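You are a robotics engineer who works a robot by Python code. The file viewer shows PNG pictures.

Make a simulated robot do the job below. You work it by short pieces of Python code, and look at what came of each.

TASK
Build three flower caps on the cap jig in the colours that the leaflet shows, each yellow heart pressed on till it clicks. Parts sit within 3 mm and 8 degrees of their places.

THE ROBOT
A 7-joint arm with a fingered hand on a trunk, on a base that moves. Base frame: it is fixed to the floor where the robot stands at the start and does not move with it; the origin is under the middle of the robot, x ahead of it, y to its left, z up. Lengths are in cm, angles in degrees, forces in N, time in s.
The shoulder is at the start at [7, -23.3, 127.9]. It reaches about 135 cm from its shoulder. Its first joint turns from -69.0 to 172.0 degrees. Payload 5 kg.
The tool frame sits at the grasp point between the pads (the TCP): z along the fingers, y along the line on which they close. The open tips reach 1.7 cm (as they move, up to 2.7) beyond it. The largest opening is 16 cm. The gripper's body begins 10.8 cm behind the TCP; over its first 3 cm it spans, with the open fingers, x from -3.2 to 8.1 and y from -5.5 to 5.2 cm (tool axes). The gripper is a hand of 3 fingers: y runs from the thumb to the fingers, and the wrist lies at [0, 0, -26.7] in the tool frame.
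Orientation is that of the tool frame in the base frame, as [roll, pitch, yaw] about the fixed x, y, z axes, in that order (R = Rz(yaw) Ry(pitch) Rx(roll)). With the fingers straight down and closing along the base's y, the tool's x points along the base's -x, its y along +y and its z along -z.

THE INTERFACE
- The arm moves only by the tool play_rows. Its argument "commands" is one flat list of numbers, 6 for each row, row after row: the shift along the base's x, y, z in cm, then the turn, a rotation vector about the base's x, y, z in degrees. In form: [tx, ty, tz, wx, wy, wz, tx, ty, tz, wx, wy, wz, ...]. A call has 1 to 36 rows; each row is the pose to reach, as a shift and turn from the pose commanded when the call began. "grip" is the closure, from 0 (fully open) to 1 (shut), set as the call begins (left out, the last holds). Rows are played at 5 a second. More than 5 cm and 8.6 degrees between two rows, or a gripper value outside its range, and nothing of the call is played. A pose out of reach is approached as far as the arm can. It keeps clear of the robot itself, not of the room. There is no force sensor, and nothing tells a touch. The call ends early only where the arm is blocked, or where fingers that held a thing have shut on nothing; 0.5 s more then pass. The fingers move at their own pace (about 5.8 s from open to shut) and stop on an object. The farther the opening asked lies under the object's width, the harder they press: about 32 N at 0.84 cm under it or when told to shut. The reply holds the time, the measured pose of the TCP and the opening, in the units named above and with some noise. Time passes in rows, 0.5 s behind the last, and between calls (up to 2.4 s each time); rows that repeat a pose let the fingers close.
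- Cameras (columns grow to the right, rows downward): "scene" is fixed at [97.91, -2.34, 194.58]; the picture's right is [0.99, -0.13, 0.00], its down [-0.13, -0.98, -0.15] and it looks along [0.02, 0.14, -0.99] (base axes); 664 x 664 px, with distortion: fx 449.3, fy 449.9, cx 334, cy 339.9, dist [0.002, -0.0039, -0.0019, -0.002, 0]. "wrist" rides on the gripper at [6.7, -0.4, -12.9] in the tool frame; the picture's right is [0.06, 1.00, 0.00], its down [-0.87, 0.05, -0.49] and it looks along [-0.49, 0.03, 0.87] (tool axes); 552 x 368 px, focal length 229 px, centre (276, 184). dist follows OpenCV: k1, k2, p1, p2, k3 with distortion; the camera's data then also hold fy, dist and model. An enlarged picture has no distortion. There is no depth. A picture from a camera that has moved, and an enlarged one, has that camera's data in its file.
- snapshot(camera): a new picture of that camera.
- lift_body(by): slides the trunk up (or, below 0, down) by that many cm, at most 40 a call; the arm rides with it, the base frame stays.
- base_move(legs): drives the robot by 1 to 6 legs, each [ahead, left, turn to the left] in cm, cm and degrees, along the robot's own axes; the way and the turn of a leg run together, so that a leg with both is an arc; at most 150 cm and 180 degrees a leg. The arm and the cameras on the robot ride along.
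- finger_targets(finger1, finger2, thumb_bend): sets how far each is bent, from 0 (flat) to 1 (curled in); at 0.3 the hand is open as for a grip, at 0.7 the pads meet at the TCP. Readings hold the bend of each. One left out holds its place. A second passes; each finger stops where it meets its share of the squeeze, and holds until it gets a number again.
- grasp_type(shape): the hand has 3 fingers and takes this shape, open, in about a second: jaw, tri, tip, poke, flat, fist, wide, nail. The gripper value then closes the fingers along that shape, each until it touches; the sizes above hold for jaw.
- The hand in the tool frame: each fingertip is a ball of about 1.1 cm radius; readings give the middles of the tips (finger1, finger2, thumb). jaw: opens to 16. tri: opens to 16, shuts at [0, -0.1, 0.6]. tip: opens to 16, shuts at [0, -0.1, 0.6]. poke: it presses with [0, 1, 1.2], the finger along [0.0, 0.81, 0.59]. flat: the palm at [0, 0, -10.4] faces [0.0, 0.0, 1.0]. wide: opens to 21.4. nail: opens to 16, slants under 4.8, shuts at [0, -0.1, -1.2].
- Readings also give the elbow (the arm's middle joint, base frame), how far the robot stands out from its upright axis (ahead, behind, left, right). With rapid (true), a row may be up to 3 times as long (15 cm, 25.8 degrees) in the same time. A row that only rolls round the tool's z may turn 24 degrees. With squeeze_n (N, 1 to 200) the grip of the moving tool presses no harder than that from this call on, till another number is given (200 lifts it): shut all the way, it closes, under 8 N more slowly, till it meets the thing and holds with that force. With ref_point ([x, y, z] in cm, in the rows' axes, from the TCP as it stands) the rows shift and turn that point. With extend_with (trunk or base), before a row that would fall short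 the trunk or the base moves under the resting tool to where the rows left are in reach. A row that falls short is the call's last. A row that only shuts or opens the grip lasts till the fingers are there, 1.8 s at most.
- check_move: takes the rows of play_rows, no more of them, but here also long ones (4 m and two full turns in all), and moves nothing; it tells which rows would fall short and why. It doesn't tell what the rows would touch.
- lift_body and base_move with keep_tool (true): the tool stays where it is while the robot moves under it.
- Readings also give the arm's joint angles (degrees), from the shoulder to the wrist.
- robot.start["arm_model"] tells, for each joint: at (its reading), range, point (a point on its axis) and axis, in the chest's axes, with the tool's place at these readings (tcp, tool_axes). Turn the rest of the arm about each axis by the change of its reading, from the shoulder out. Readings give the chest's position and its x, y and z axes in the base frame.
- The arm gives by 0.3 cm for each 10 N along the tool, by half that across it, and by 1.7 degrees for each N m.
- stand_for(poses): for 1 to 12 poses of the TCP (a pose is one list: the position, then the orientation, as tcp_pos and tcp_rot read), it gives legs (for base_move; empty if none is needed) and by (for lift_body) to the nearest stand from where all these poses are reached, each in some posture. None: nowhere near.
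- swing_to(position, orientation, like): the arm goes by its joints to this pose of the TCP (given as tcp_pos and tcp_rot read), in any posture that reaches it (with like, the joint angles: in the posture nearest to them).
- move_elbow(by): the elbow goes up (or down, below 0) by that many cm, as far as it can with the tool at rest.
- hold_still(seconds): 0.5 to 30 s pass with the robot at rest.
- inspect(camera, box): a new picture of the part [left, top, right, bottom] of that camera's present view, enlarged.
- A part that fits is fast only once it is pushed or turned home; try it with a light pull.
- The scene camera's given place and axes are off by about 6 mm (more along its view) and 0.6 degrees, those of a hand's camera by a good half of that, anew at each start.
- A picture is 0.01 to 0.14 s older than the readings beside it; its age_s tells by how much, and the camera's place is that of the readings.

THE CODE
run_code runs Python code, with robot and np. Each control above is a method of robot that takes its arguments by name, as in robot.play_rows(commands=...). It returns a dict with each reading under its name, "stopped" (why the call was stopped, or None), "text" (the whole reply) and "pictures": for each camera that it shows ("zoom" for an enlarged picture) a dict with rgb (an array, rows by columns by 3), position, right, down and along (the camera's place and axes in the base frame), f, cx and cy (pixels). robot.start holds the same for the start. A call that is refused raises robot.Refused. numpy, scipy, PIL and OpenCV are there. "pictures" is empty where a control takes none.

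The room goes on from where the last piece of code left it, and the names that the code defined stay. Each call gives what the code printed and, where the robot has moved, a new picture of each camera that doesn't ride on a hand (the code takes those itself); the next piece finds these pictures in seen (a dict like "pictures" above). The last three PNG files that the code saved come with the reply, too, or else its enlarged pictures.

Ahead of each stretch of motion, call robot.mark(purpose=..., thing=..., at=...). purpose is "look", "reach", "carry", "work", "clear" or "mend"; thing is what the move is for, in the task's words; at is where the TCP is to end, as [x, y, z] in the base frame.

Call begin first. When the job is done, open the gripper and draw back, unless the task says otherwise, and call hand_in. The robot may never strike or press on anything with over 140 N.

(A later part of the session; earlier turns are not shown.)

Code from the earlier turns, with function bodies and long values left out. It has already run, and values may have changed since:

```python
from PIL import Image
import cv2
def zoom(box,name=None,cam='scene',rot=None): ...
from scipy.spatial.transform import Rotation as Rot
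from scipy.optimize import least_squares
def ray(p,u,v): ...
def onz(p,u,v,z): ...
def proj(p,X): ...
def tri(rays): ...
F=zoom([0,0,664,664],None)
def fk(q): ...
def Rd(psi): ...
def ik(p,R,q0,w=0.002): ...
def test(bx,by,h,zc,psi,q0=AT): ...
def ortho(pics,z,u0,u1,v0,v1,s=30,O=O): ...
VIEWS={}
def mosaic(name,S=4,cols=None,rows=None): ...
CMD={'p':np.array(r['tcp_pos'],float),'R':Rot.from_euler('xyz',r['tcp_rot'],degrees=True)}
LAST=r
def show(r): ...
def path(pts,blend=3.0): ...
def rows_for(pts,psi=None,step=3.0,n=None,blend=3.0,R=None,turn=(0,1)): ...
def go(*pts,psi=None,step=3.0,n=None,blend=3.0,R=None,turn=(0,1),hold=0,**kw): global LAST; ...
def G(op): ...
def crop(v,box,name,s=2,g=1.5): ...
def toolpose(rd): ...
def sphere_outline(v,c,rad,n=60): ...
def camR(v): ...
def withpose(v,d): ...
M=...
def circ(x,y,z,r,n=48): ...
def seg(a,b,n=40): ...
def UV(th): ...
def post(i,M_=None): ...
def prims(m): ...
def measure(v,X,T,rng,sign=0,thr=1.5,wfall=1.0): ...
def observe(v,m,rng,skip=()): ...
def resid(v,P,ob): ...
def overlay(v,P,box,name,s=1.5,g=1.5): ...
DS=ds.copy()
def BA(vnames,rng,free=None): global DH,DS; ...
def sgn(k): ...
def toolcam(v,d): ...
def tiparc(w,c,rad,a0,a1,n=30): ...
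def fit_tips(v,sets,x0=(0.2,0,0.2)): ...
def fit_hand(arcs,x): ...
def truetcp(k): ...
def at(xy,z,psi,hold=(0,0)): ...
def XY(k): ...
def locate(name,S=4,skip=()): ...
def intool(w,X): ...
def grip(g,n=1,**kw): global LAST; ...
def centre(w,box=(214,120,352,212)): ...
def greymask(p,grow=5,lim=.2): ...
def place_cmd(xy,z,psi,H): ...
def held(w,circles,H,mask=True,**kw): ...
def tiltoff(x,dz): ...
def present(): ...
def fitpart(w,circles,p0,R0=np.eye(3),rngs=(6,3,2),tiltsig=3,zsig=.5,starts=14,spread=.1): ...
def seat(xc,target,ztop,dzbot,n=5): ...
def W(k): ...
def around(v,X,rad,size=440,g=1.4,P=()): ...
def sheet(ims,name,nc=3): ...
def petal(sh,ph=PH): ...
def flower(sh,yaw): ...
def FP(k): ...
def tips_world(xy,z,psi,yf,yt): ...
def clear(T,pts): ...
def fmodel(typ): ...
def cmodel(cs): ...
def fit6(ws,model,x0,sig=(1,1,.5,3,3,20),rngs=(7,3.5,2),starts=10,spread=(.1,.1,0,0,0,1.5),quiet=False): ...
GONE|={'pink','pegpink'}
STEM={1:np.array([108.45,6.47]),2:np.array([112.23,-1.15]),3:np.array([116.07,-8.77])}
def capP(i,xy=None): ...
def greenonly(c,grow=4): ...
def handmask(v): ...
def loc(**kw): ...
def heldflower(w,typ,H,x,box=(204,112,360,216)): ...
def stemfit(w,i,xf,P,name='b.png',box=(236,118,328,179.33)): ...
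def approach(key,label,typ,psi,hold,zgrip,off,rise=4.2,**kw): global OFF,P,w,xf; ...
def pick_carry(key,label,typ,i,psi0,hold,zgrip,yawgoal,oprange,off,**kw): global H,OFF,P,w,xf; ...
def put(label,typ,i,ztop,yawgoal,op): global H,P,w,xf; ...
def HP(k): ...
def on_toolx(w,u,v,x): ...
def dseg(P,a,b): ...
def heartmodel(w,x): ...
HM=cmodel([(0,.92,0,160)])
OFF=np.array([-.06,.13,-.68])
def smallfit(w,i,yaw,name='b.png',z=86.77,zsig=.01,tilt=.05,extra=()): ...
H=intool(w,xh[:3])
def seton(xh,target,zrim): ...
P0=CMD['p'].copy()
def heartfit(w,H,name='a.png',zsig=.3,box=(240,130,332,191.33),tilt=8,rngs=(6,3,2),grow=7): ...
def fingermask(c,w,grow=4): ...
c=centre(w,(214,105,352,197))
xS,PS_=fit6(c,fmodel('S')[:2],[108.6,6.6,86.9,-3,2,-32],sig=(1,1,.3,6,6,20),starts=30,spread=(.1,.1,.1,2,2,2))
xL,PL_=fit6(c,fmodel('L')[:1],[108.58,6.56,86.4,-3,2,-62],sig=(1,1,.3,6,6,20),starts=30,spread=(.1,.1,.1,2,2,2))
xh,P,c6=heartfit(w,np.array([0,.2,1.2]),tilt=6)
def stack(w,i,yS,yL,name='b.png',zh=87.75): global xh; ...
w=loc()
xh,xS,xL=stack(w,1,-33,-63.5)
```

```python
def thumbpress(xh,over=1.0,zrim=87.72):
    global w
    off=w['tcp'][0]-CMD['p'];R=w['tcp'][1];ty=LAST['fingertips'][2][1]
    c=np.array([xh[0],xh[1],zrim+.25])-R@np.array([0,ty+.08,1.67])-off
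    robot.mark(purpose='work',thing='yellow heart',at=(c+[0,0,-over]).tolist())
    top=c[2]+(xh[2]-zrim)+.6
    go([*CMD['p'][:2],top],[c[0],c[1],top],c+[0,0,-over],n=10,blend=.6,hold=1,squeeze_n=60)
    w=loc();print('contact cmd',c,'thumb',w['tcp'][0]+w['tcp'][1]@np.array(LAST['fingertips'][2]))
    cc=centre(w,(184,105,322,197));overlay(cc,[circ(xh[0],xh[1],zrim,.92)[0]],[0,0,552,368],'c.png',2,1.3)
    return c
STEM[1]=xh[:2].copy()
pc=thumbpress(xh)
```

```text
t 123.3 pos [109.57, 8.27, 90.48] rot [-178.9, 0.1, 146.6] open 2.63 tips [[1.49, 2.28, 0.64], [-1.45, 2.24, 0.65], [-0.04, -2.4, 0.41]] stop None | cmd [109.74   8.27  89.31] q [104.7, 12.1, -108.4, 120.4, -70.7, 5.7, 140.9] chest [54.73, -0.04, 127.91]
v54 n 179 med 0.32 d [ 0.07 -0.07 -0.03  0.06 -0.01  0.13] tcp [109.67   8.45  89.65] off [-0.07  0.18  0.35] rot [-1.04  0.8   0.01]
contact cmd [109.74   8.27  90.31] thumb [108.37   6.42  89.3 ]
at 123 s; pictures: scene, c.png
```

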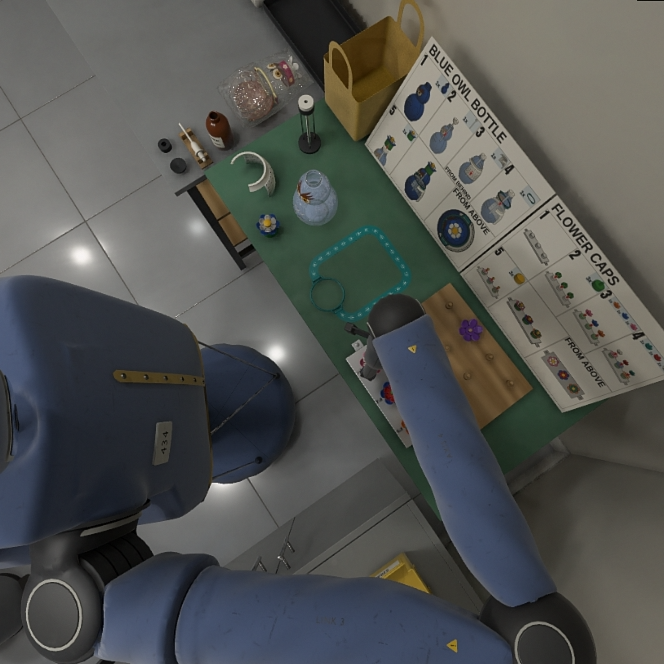

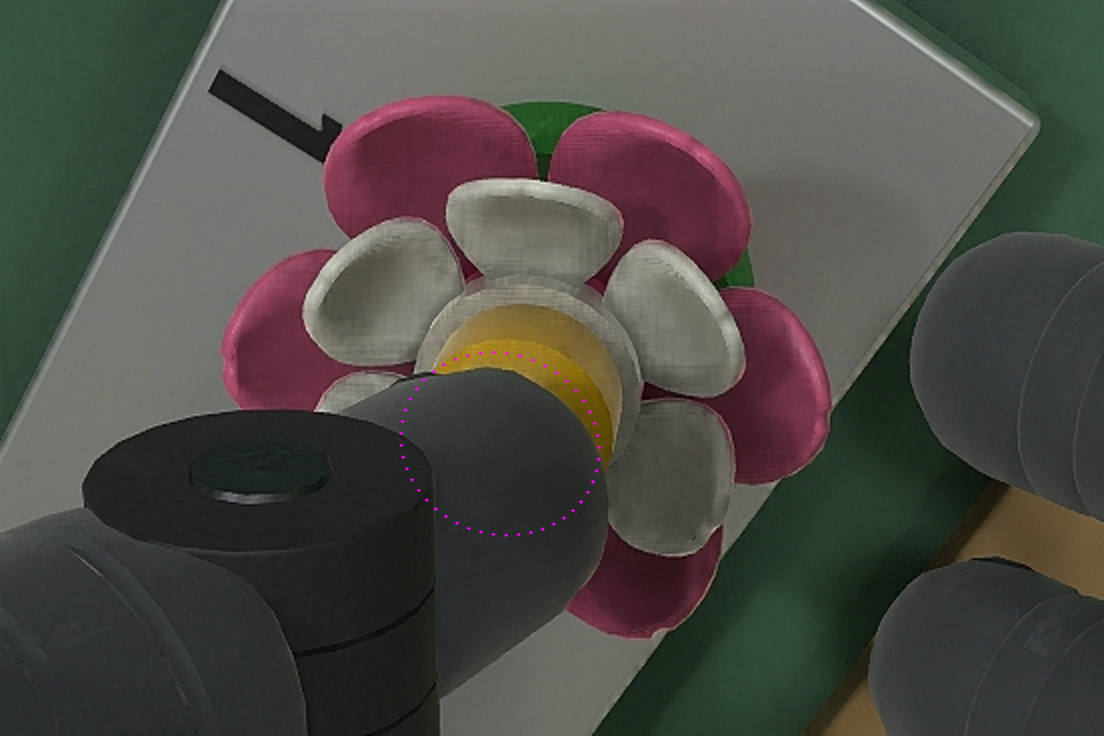

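```python
def to_heart(k,psi):
    global OFF,w,xh
    OFF=np.array([0,.1,-.66]);tgt=at(XY(k),84.72,psi,(0,-.05))
    robot.mark(purpose='reach',thing='yellow heart',at=tgt.tolist())
    go(CMD['p']+[0,0,3.4],tgt+[0,0,5.4],tgt+[0,0,2.0],psi=psi,blend=1.5,step=3.4,turn=(.15,.95),grip=G(2.9))
    w=loc();c=centre(w)
    xh,P=fit6(c,HM,[*XY(k),83.94,0,0,0],sig=(1,1,.02,.1,.1,.01))
    overlay(w,present()+P,[0,0,2208,1472],'a.png',.55)
PH_=-31.5
to_heart('h2',PH_)
def scenecheck(ids,name='b.png',ys={1:(-34,-64),2:(-31,-63),3:(-31,-62)},heart=(1,2,3)):
    ims=[]
    for i in ids:
        q=proj(withpose(F,DS),[*STEM[i],86.5]);b=[q[0]-50,q[1]-50,q[0]+50,q[1]+50]
        v=withpose(zoom([float(x) for x in b]),DS);v['fl']=v['rgb'].astype(np.float32);print('flower',i,'post',post(i)[:2])
        xL,PL=fit6(v,fmodel('L')[:1],[*STEM[i],86.24,0,0,ys[i][1]],sig=(1,1,.02,2,2,20),rngs=(4,2),starts=6)
        xS,PS=fit6(v,fmodel('S')[:2],[*STEM[i],86.77,0,0,ys[i][0]],sig=(1,1,.02,2,2,20),rngs=(4,2),starts=6)
        Ph=fit6(v,cmodel([(0,.92,0,40)]),[*STEM[i],87.72,0,0,0],sig=(1,1,.02,.1,.1,.1),rngs=(4,2),starts=6)[1] if i in heart else []
        ims.append(around(v,[*STEM[i],86.5],4.2,480))
    sheet(ims,name,len(ims))
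scenecheck([1,2],heart=(1,))
```

```text
t 126.4 pos [126.5, -7.46, 87.43] rot [179.8, 0.0, 148.6] open 2.8 tips [[1.5, 2.53, 0.74], [-1.48, 2.53, 0.69], [-0.04, -2.76, 0.49]] stop None | cmd [126.84  -7.5   87.38] q [104.5, 27.0, -115.8, 107.6, -68.0, 6.3, 111.1] chest [55.0, -0.07, 127.8]
v55 n 185 med 0.22 d [-0.05 -0.1  -0.05  0.02  0.02  0.03] tcp [126.76  -7.41  86.69] off [-0.08  0.09 -0.69] rot [ 0.06  0.01 -0.  ]
fit [126.82  -7.44  83.95  -0.01  -0.01   0.  ] n 160 score 153 med 0.08 in tool [-0.07  0.01  2.74]
flower 1 post [108.45   6.43]
fit [108.46   6.48  86.24  -0.52  -0.64 -64.95] n 140 score 109 med 0.26 in tool 
fit [108.46   6.47  86.77  -0.47   0.28 -35.  ] n 213 score 181 med 0.17 in tool 
fit [108.48   6.49  87.72  -0.    -0.    -0.  ] n 40 score 36 med 0.12 in tool 
flower 2 post [112.28  -1.19]
fit [112.25  -1.29  86.24   0.34   0.45 -60.4 ] n 141 score 128 med 0.19 in tool 
fit [112.25  -1.29  86.77  -0.05  -0.07 -31.04] n 214 score 199 med 0.14 in tool
at 126 s; pictures: scene, a.png, b.png
```

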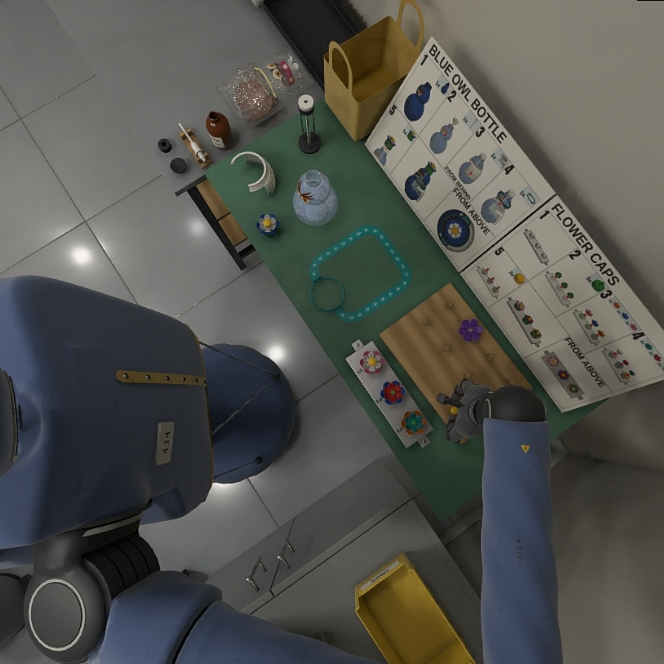

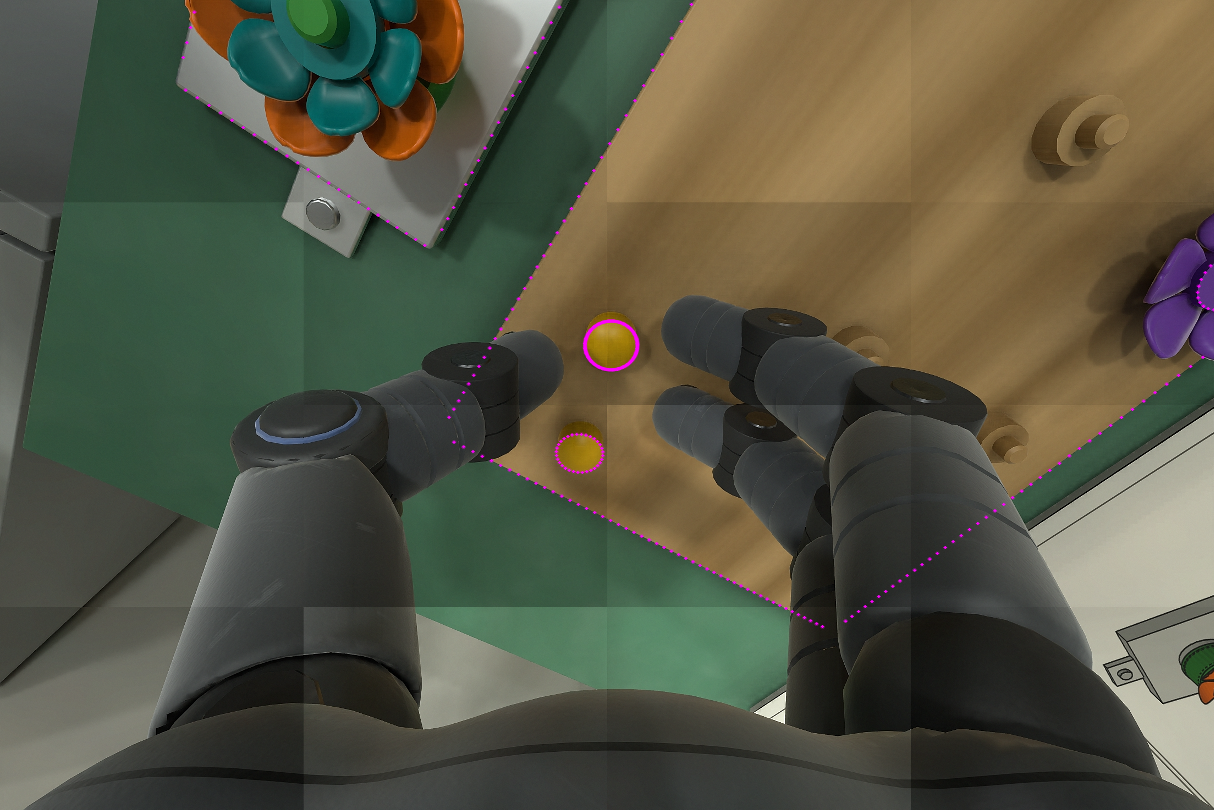

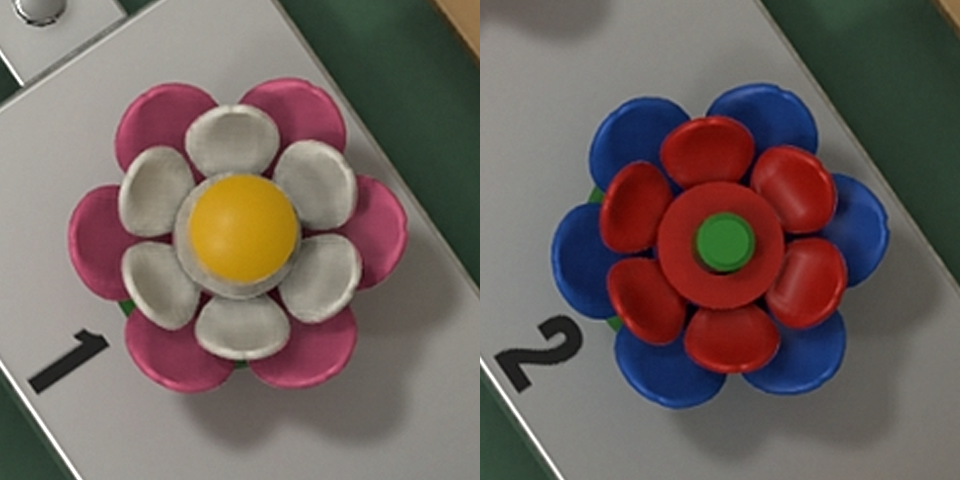

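```python
def heart_carry(k,i,yaw,off):
    global OFF,w,xh,H,P
    OFF=w['tcp'][0]-CMD['p']
    go(at(xh[:2],84.7,PH_,(-.02,-.1)),n=3)
    r=grip(1,n=2,squeeze_n=5);GONE.add(k)
    w=loc();xh,P,c=heartfit(w,np.array([0,-.12,w['tcp'][0][2]-83.96]),zsig=.03,rngs=(12,6,3,2))
    assert .55<r['opening']<1.3 and np.hypot(*xh[3:5])<4
    H=intool(w,xh[:3]);OFF=np.array(off);psi=-32.5
    robot.mark(purpose='carry',thing='yellow heart',at=place_cmd(STEM[i],87.9,psi,H).tolist())
    hv=place_cmd(STEM[i],88.8,psi,H)
    go(CMD['p']+[0,0,6.2],hv+[0,0,1.5],hv,psi=psi,blend=2.2,step=2.4,turn=(.2,.9))
    w=loc();xh,P,c=heartfit(w,H,zsig=.05)
    xS,xs=smallfit(w,i,yaw,extra=P);print('heart bottom',xh[:2]+tiltoff(xh,-.95));return xS
STEM[2]=np.array([112.27,-1.26])
xS=heart_carry('h2',2,-31,(0,.1,-.7))
```

```text
t 127.4 pos [126.66, -7.4, 85.84] rot [179.9, 0.1, 148.6] open 2.88 tips [[1.42, 2.38, 0.63], [-1.48, 2.47, 0.6], [-0.04, -2.76, 0.49]] stop None | cmd [126.94  -7.43  85.39] q [103.5, 26.4, -116.9, 106.8, -66.9, 5.3, 110.8] chest [55.0, 0.02, 127.86]
t 129.0 pos [126.67, -7.38, 85.85] rot [-179.9, 0.1, 148.5] open 0.5 tips [[1.45, 1.09, 0.65], [-1.56, 1.03, 0.55], [0.04, -1.67, 0.5]] stop None | cmd [126.94  -7.43  85.39] q [103.5, 26.3, -116.9, 106.7, -67.0, 5.5, 110.8] chest [55.01, 0.02, 127.84]
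v56 n 126 med 0.27 d [-0.1  -0.12  0.02  0.01 -0.06  0.06] tcp [126.93  -7.37  84.86] off [-0.01  0.06 -0.53] rot [-0.18 -0.01  0.  ]
fit [126.96  -7.23  83.96  -0.01   0.01   0.  ] n 80 score 79 med 0.10 in tool [0.05 0.14 0.9 ]
Traceback (most recent call last):
  File "code62", line 16, in <module>
    xS=heart_carry('h2',2,-31,(0,.1,-.7))
  File "code62", line 8, in heart_carry
    assert .55<r['opening']<1.3 and np.hypot(*xh[3:5])<4
           ^^^^^^^^^^^^^^^^^^^^^^^^^^^^^^^^^^^^^^^^^^^^^
AssertionError
at 129 s; pictures: scene, a.png
```

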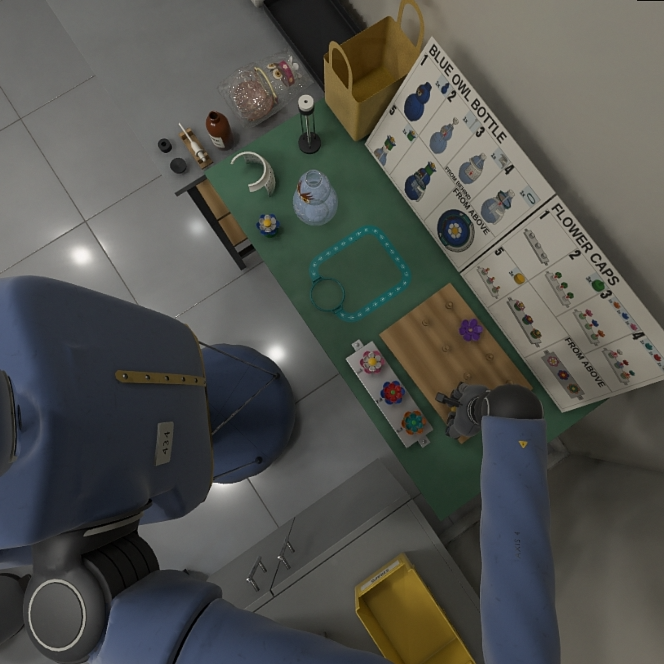

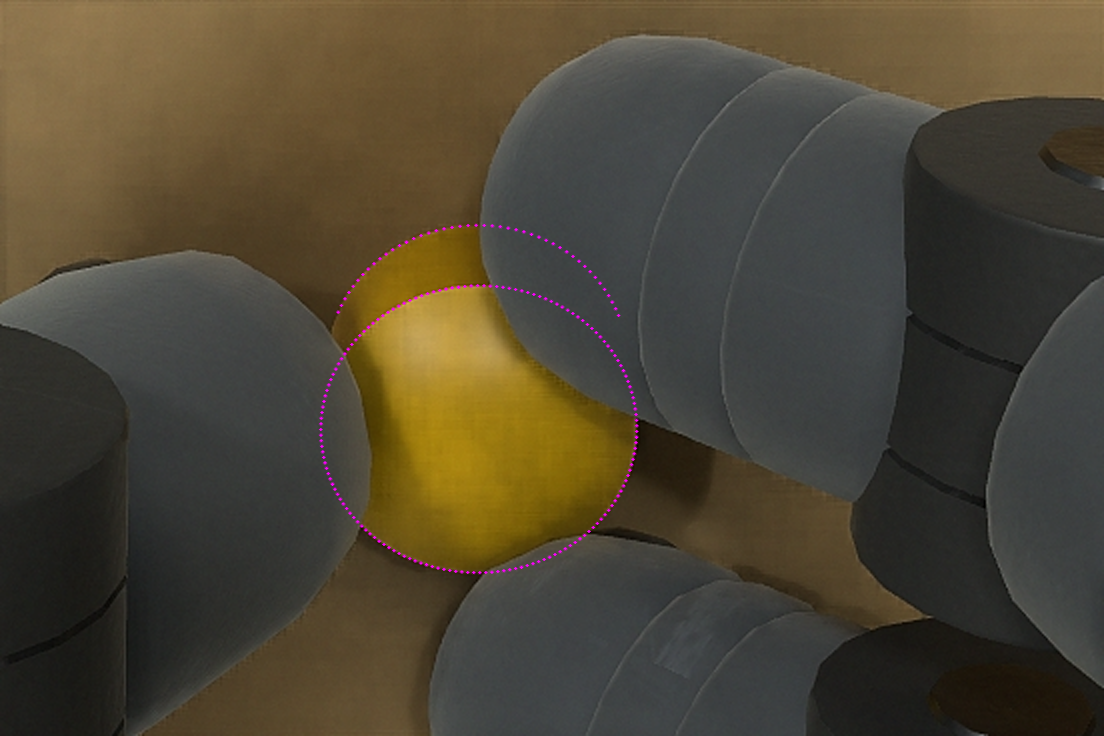

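```python
def carry_only(i,yaw,off,check=True):
    global OFF,w,xh,H,P
    H=intool(w,xh[:3]);OFF=np.array(off);psi=-32.5;top=CMD['p']+[0,0,6.2]
    robot.mark(purpose='carry',thing='yellow heart',at=place_cmd(STEM[i],87.9,psi,H).tolist())
    if check:
        go(CMD['p']+[0,0,1.1],n=2)
        w=loc();xh,P,c=heartfit(w,H,zsig=.2,rngs=(10,5,2.5,2));H2=intool(w,xh[:3]);assert abs(H2[2]-H[2])<.1 and np.hypot(*xh[3:5])<4 and LAST['opening']>.35
    hv=place_cmd(STEM[i],88.8,psi,H)
    go(top,hv+[0,0,1.5],hv,psi=psi,blend=2.2,step=2.4,turn=(.2,.9))
    w=loc();xh,P,c=heartfit(w,H,zsig=.08)
    xS,xs=smallfit(w,i,yaw,extra=P);print('heart bottom',xh[:2]+tiltoff(xh,-.95));return xS
xS=carry_only(2,-31,(0,.1,-.7))
```

```text
t 130.0 pos [126.63, -7.3, 86.41] rot [179.8, 0.1, 148.5] open 0.11 tips [[1.48, 0.88, 0.63], [-1.54, 0.78, 0.58], [-0.03, -1.18, 0.33]] stop None | cmd [126.94  -7.43  86.49] q [104.0, 26.6, -116.4, 107.0, -67.3, 5.8, 110.9] chest [55.09, -0.1, 127.87]
v57 n 127 med 0.34 d [-0.   -0.12  0.1   0.02 -0.06  0.01] tcp [126.95  -7.29  85.74] off [ 0.01  0.14 -0.75] rot [ 0.06 -0.03 -0.09]
fit [126.67  -6.88  85.03  -1.9  -12.26   0.  ] n 40 score 23 med 0.45 in tool [0.46 0.2  0.71]
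Traceback (most recent call last):
  File "code63", line 13, in <module>
    xS=carry_only(2,-31,(0,.1,-.7))
  File "code63", line 8, in carry_only
    w=loc();xh,P,c=heartfit(w,H,zsig=.2,rngs=(10,5,2.5,2));H2=intool(w,xh[:3]);assert abs(H2[2]-H[2])<.1 and np.hypot(*xh[3:5])<4 and LAST['opening']>.35
                                                                                      ^^^^^^^^^^^^^^^^^^^^^^^^^^^^^^^^^^^^^^^^^^^^^^^^^^^^^^^^^^^^^^^^^^^
AssertionError
at 130 s; pictures: scene, a.png
```

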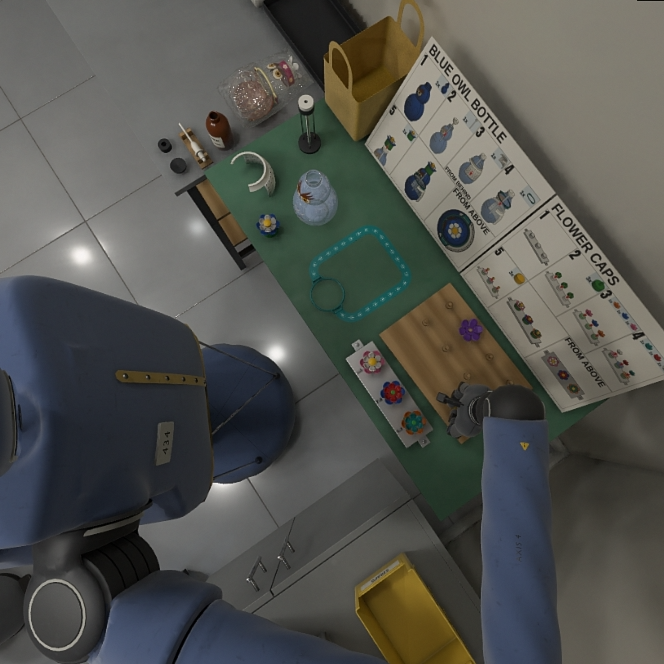

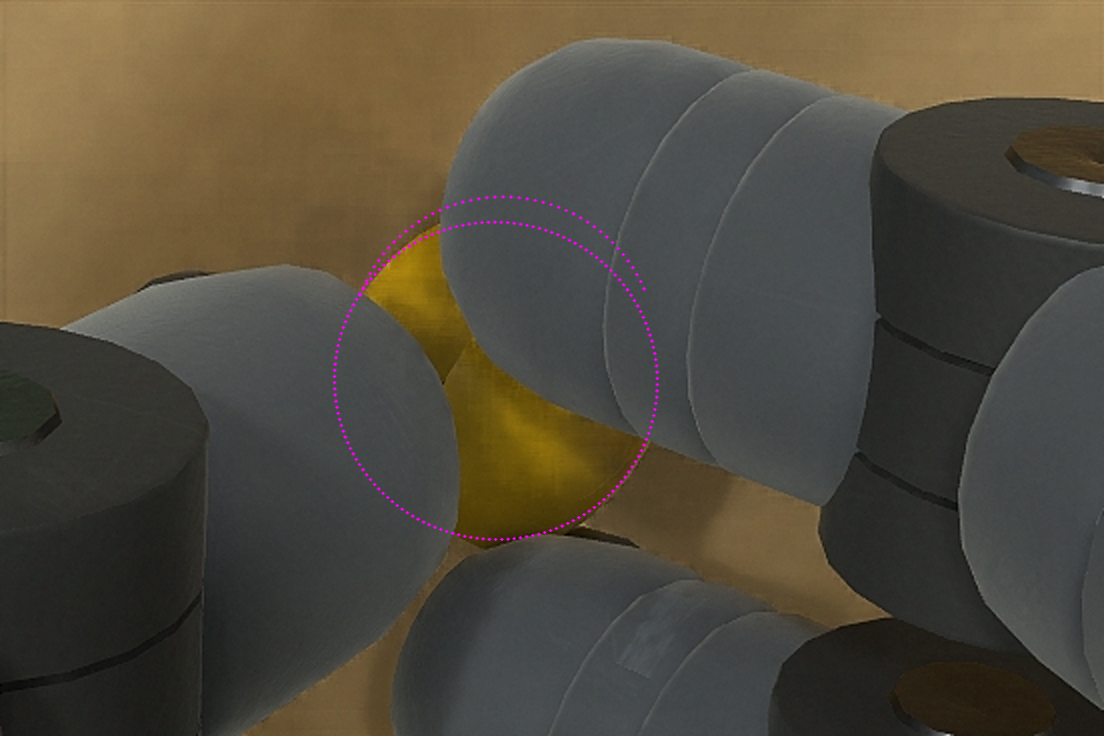

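```python
c=centre(w,(240,130,332,191.33));c['mask']=fingermask(c,w,3)
Image.fromarray(np.clip(c['rgb']*1.7,0,255).astype(np.uint8)[80:310,150:380]).resize((920,920),Image.LANCZOS).save('b.png')
p,R=w['tcp']
top=np.array([(445,380),(456,360),(470,343),(640,441),(622,475),(600,502),(575,523),(460,541),(485,548)])/2
bot=np.array([(367,293),(380,268),(405,245),(435,226)])/2
res=[]
for t in range(30):
    rs=np.random.RandomState(t);x0=np.r_[p+R@np.array([0,.3,1.3]),rs.randn(2)*25]
    def cyl(x):
        Q=Rot.from_rotvec(np.radians([x[3],x[4],0])).as_matrix();return [circ(0,0,dz,.92,360)[0]@Q.T+x[:3] for dz in (0,-.95)]
    def f(x):
        A,B=cyl(x);return np.r_[[np.linalg.norm(proj(c,A)-q,axis=1).min() for q in top],[np.linalg.norm(proj(c,B)-q,axis=1).min() for q in bot],(x[2]-x0[2])*2]
    s=least_squares(f,x0,diff_step=1e-5,x_scale=[.1,.1,.1,5,5]);res.append((s.cost,s.x))
res.sort(key=lambda a:a[0])
for a in res[:5]: print(a,intool(w,a[1][:3]),cyl(a[1])[1][:,2].min())
overlay(c,[X[::6] for X in cyl(res[0][1])],[0,0,552,368],'a.png',2,1.5)
```

```text
(np.float64(3.451657092020687), array([127.3 ,  -6.83,  84.27, -30.37,  22.29])) [-0.06  0.57  1.47] 82.95216051561165
(np.float64(3.4633691683036996), array([127.3 ,  -6.83,  84.27, -30.37,  22.3 ])) [-0.06  0.57  1.47] 82.95553481874555
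(np.float64(3.7237728281097535), array([127.31,  -6.84,  84.26, -29.38,  22.7 ])) [-0.07  0.56  1.49] 82.94289410183272
(np.float64(3.8017444008911765), array([127.29,  -6.83,  84.28, -30.76,  22.22])) [-0.05  0.56  1.46] 82.96477032621091
(np.float64(3.818645053395958), array([127.3 ,  -6.84,  84.28, -28.64,  22.95])) [-0.06  0.56  1.46] 82.96771561472144
at 130 s; pictures: b.png, a.png
```

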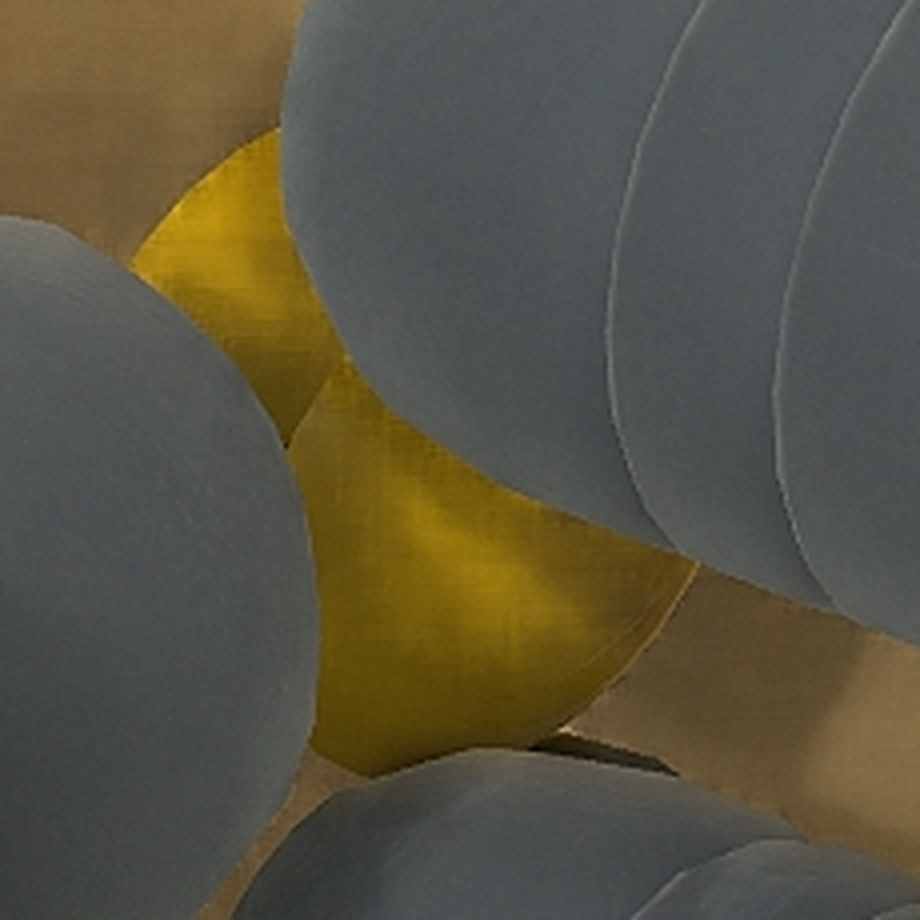

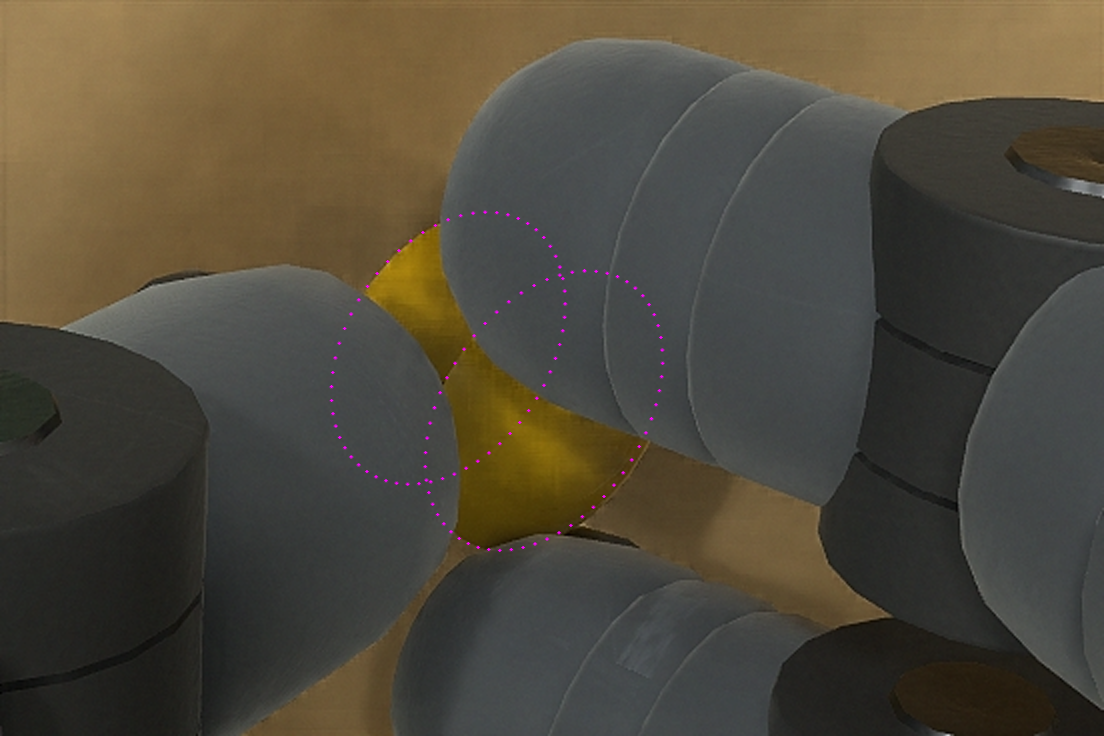

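```python
robot.mark(purpose='mend',thing='yellow heart',at=CMD['p'].tolist())
grip(G(2.4))
w=loc();xh,P,c=heartfit(w,np.array([0,.12,w['tcp'][0][2]-83.95]),zsig=.2,rngs=(14,7,3,2),box=(238,122,330,183.33))
tu,tv=UV(M['tth']);T0=np.array([M['tx'],M['ty'],0])
print('from front edge',(xh[:3]-T0)@tv,'h3 from front/right',(np.r_[XY('h3'),0]-T0)@tv,M['tu']-(np.r_[XY('h3'),0]-T0)@tu,'h1 tcp',(VIEWS['v48']['tcp'][0]-T0)@tv)
```

```text
t 130.9 pos [126.64, -7.3, 86.41] rot [179.8, 0.1, 148.5] open 2.34 tips [[1.52, 2.19, 0.7], [-1.51, 2.3, 0.6], [-0.07, -2.42, 0.45]] stop None | cmd [126.94  -7.43  86.49] q [104.0, 26.6, -116.4, 107.0, -67.3, 5.8, 110.9] chest [55.1, -0.1, 127.87]
v58 n 139 med 0.31 d [ 0.01 -0.11  0.12  0.02 -0.07  0.01] tcp [126.98  -7.29  85.72] off [ 0.04  0.14 -0.77] rot [ 0.03 -0.02 -0.09]
fit [127.03  -6.86  84.4  -10.34   1.29  -0.  ] n 80 score 49 med 0.46 in tool [0.18 0.39 1.32]
from front edge 3.9676404618561705 h3 from front/right 4.998846584030913 2.9765180075205677 h1 tcp 1.593834394152542
at 131 s; pictures: scene, a.png
```

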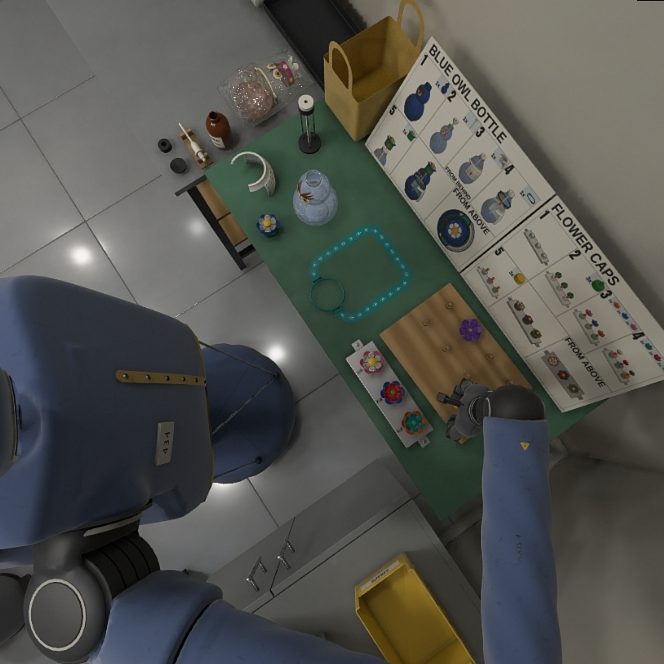

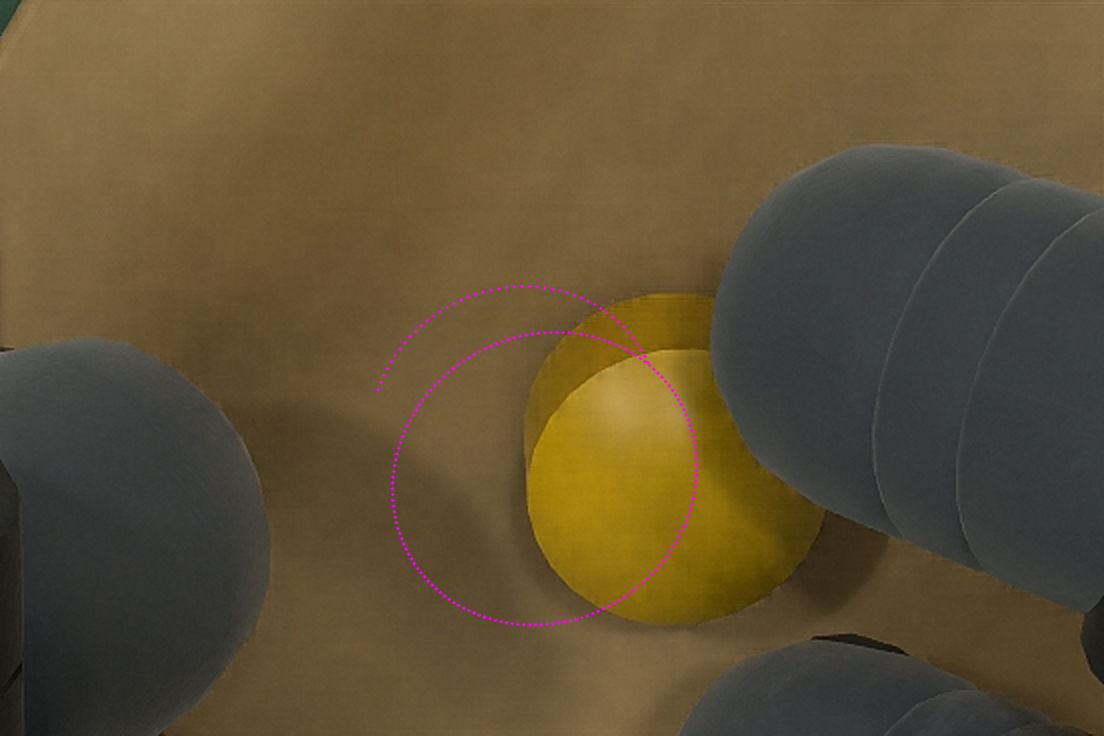

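```python
xh,P,c=heartfit(w,np.array([0,1.25,w['tcp'][0][2]-83.95]),zsig=.2,rngs=(14,7,3,2),box=(238,122,330,183.33))
h=intool(w,xh[:3]);assert np.hypot(*xh[3:5])<3 and abs(h[0])<.3 and h[1]<1.45
R=Rd(PH_);ex,ey=R[:,0],R[:,1];p0=CMD['p'].copy()+ex*h[0]
s=((w['tcp'][0]+ex*h[0]-T0)@tv-1.55)/(ey@tv);print(s)
end=np.r_[(p0-ey*s)[:2],85.42]
robot.mark(purpose='mend',thing='yellow heart',at=end.tolist())
go([*(p0+ey*.1)[:2],85.95],[*end[:2],85.9],end,n=9,blend=.3)
w=loc();xh,P,c=heartfit(w,np.array([0,1.2,w['tcp'][0][2]-83.95]),zsig=.2,rngs=(14,7,3,2),box=(238,122,330,183.33))
overlay(w,present()+P,[0,0,2208,1472],'b.png',.55)
```

```text
fit [127.64  -6.25  83.98   0.05   0.11   0.  ] n 146 score 139 med 0.13 in tool [-0.01  1.23  1.74]
2.5026062161290428
t 132.9 pos [125.29, -9.55, 85.71] rot [179.7, 0.1, 148.5] open 2.35 tips [[1.52, 2.19, 0.7], [-1.51, 2.3, 0.6], [-0.07, -2.42, 0.45]] stop None | cmd [125.64  -9.57  85.42] q [103.6, 29.1, -116.7, 109.4, -67.2, 4.2, 110.6] chest [55.09, -0.11, 127.88]
v59 n 134 med 0.23 d [-0.04 -0.13  0.04  0.15  0.05 -0.06] tcp [125.63  -9.48  84.89] off [-0.01  0.09 -0.53] rot [0.15 0.01 0.12]
fit [126.23  -8.51  84.     0.07   0.18   0.  ] n 139 score 134 med 0.09 in tool [-0.01  1.15  0.88]
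at 133 s; pictures: scene, a.png, b.png
```

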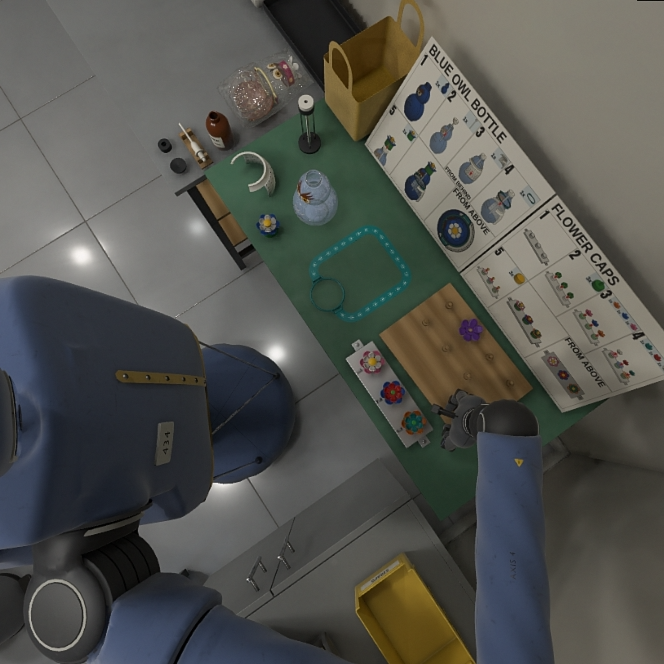

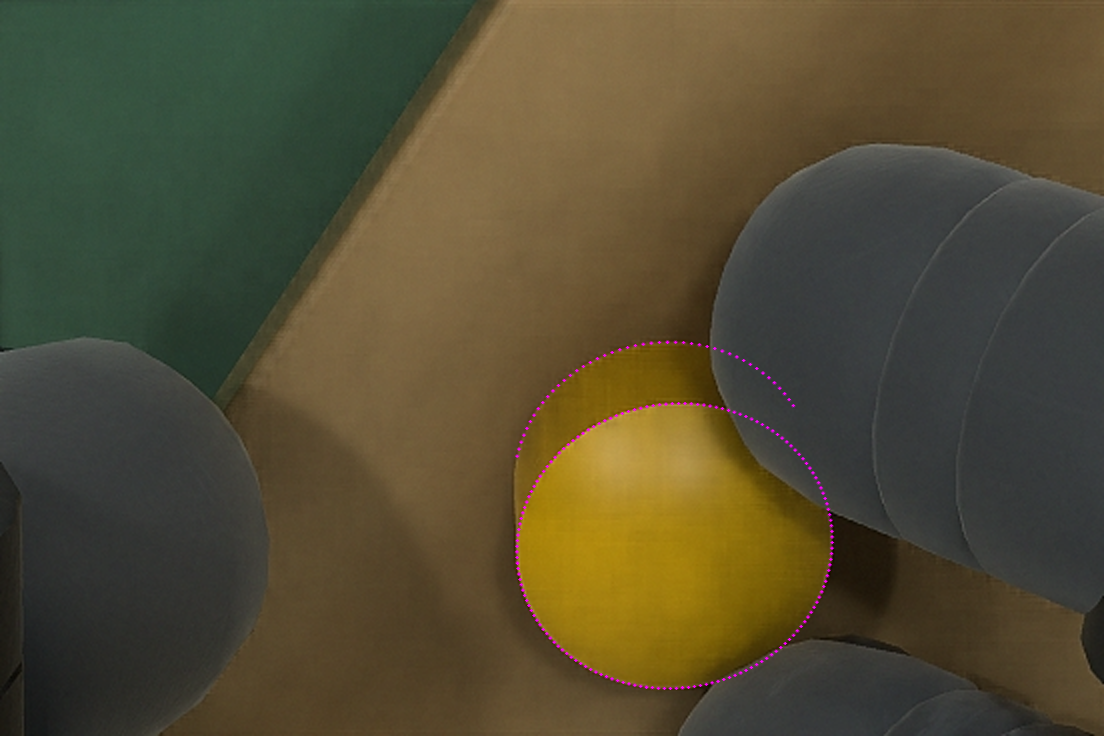

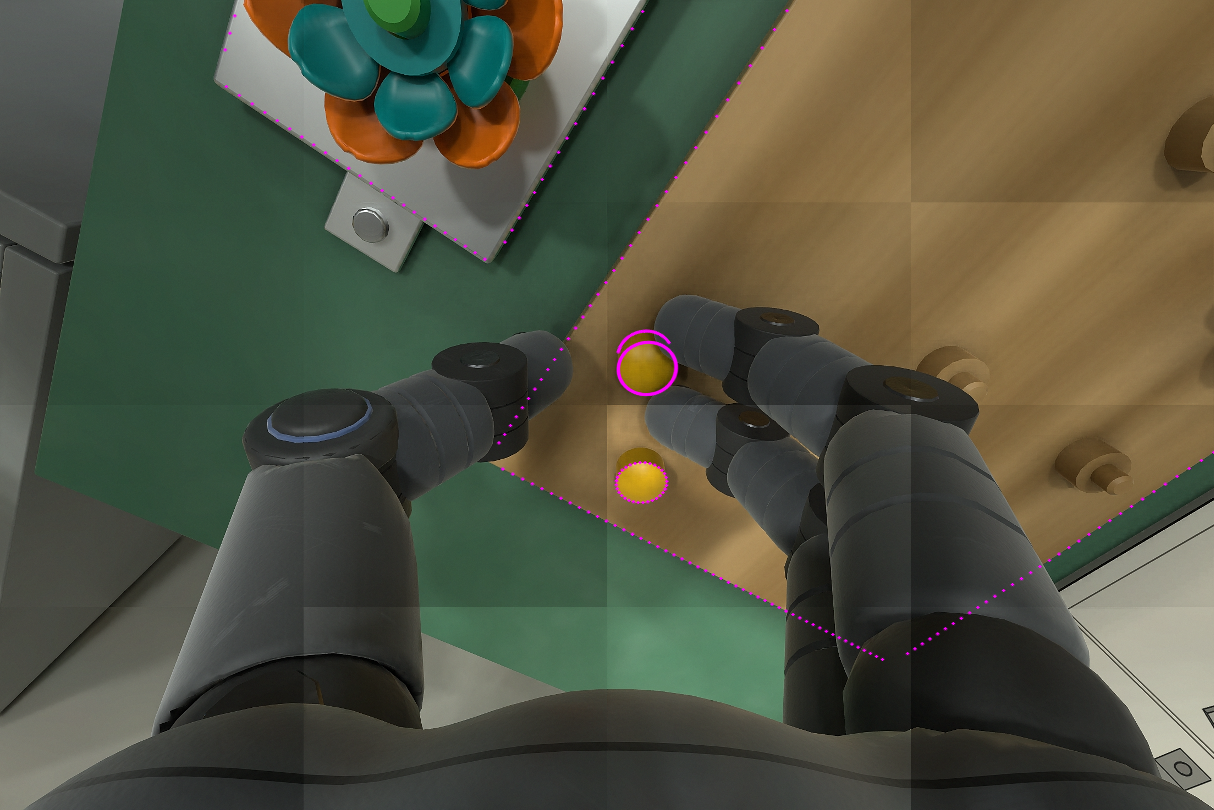

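```python
robot.mark(purpose='reach',thing='yellow heart',at=CMD['p'].tolist())
r=grip(1,n=2,squeeze_n=4.5)
w=loc()
def pinchH(z=.85): t=np.array(LAST['fingertips']);return np.array([0,((t[0,1]+t[1,1])/2-1.03+t[2,1]+1.83)/2,z])
xh,P,c=heartfit(w,pinchH(),zsig=.3,rngs=(12,6,3,2))
```

```text
t 134.5 pos [125.27, -9.53, 85.63] rot [179.8, 0.1, 148.5] open 0.66 tips [[1.49, 1.14, 0.5], [-1.52, 1.07, 0.6], [-0.03, -1.86, 0.5]] stop None | cmd [125.64  -9.57  85.42] q [103.5, 29.1, -116.8, 109.4, -67.2, 4.2, 110.6] chest [55.05, -0.14, 127.87]
v60 n 118 med 0.20 d [-0.08 -0.12  0.07  0.08  0.08  0.  ] tcp [125.59  -9.59  84.8 ] off [-0.05 -0.02 -0.62] rot [ 0.1  -0.11  0.09]
fit [125.65  -9.52  83.96  -0.17   0.01   0.  ] n 98 score 94 med 0.11 in tool [-0.01  0.1   0.84]
at 135 s; pictures: scene, a.png
```

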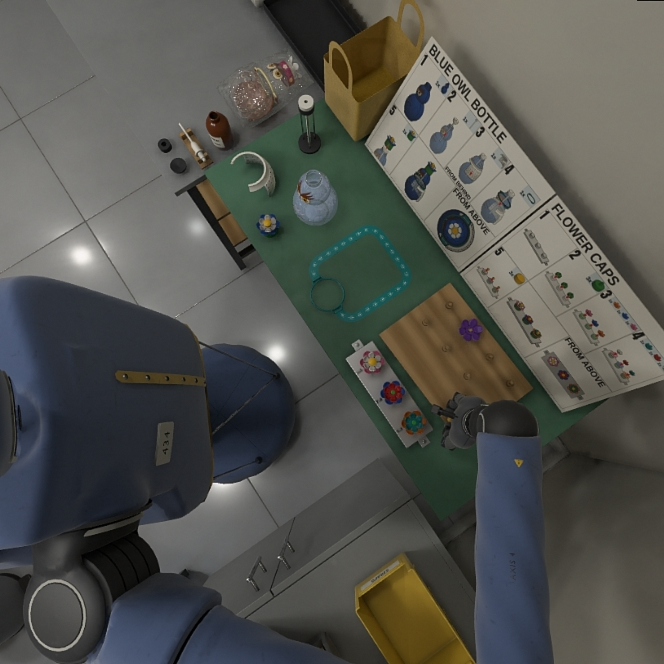

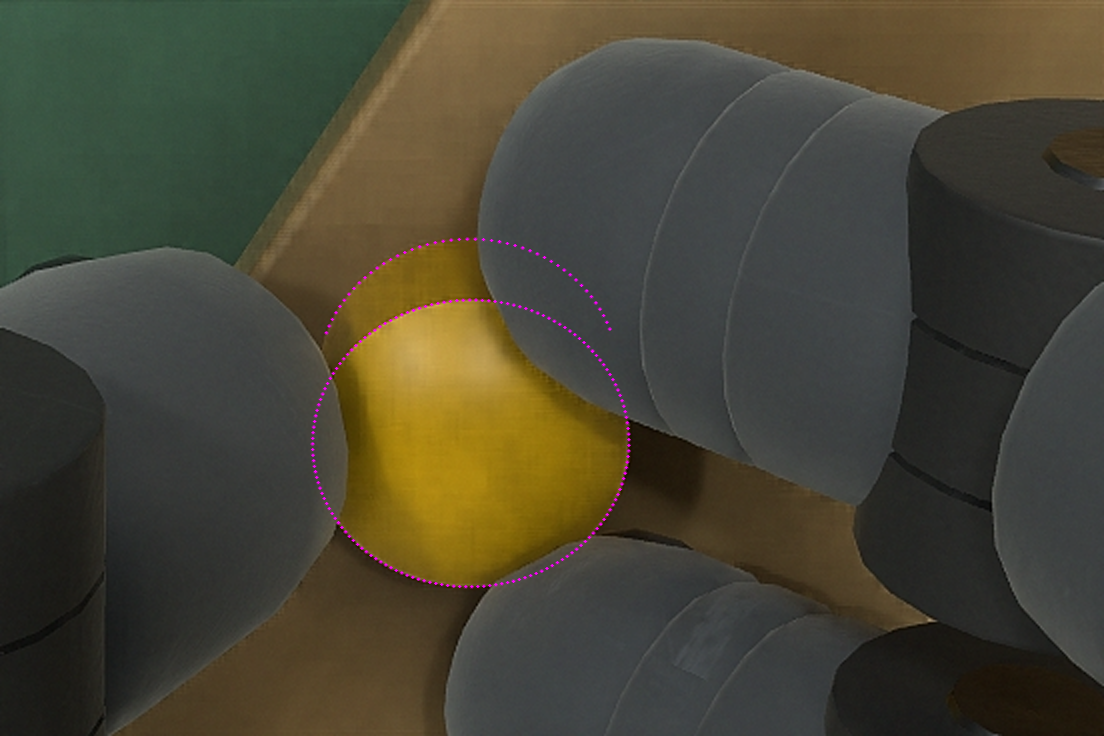

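```python
def carry_only(i,yaw,off,check=True,psi=-32.5):
    global OFF,w,xh,H,P
    H=intool(w,xh[:3]);OFF=np.array(off);top=CMD['p']+[0,0,6.2]
    robot.mark(purpose='carry',thing='yellow heart',at=place_cmd(STEM[i],87.9,psi,H).tolist())
    if check:
        go(CMD['p']+[0,0,1.0],n=3)
        w=loc();xh,P,c=heartfit(w,H,zsig=.2,rngs=(10,5,2.5,2));H2=intool(w,xh[:3]);assert abs(H2[2]-H[2])<.1 and np.hypot(*xh[3:5])<4 and LAST['opening']>.35
    hv=place_cmd(STEM[i],88.8,psi,H)
    go(top,hv+[0,0,1.5],hv,psi=psi,blend=2.2,step=2.4,turn=(.2,.9))
    w=loc();xh,P,c=heartfit(w,H,zsig=.08)
    xS,xs=smallfit(w,i,yaw,extra=P);print('heart bottom',xh[:2]+tiltoff(xh,-.95));return xS
xS=carry_only(2,-31,(0,.1,-.7))
```

```text
t 135.5 pos [125.56, -9.47, 86.67] rot [179.8, 0.1, 148.5] open 0.68 tips [[1.49, 1.14, 0.5], [-1.52, 1.07, 0.6], [-0.06, -1.77, 0.52]] stop None | cmd [125.64  -9.57  86.42] q [104.6, 29.1, -117.1, 109.7, -67.1, 5.0, 110.8] chest [55.09, -0.13, 127.83]
v61 n 114 med 0.33 d [-0.04 -0.1   0.13  0.01 -0.17 -0.01] tcp [125.69  -9.52  85.68] off [ 0.05  0.05 -0.74] rot [ 0.03  0.03 -0.13]
fit [125.79  -9.39  84.83  -2.39   2.5    0.  ] n 90 score 87 med 0.10 in tool [-0.02  0.16  0.85]
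t 138.7 pos [111.98, -1.36, 90.38] rot [-179.9, -0.1, 147.6] open 0.66 tips [[1.49, 1.14, 0.5], [-1.52, 1.07, 0.6], [-0.06, -1.77, 0.52]] stop None | cmd [112.21  -1.43  90.34] q [106.3, 23.1, -111.6, 124.8, -69.4, 3.9, 132.7] chest [55.05, -0.06, 127.92]
v62 n 194 med 0.48 d [ 0.03 -0.12 -0.01  0.13 -0.19  0.1 ] tcp [112.13  -1.33  89.63] off [-0.07  0.11 -0.71] rot [-0.1   0.3   0.06]
fit [112.23  -1.19  88.8   -3.13   3.12   0.  ] n 92 score 89 med 0.10 in tool [-0.01  0.17  0.83]
fit [112.24  -1.33  86.77   0.     0.   -31.21] n 66 score 51 med 0.23 in tool [-0.1   0.07  2.86]
numpy/_core/fromnumeric.py:3860: RuntimeWarning: Mean of empty slice.
  return _methods._mean(a, axis=axis, dtype=dtype,
numpy/_core/_methods.py:144: RuntimeWarning: invalid value encountered in scalar divide
  ret = ret.dtype.type(ret / rcount)
fit [112.24  -1.33  85.71  -0.     0.    -0.  ] n 0 score 0 med nan in tool [-0.1   0.07  3.92]
heart bottom [112.18  -1.24]
at 139 s; pictures: scene, a.png, b.png
```

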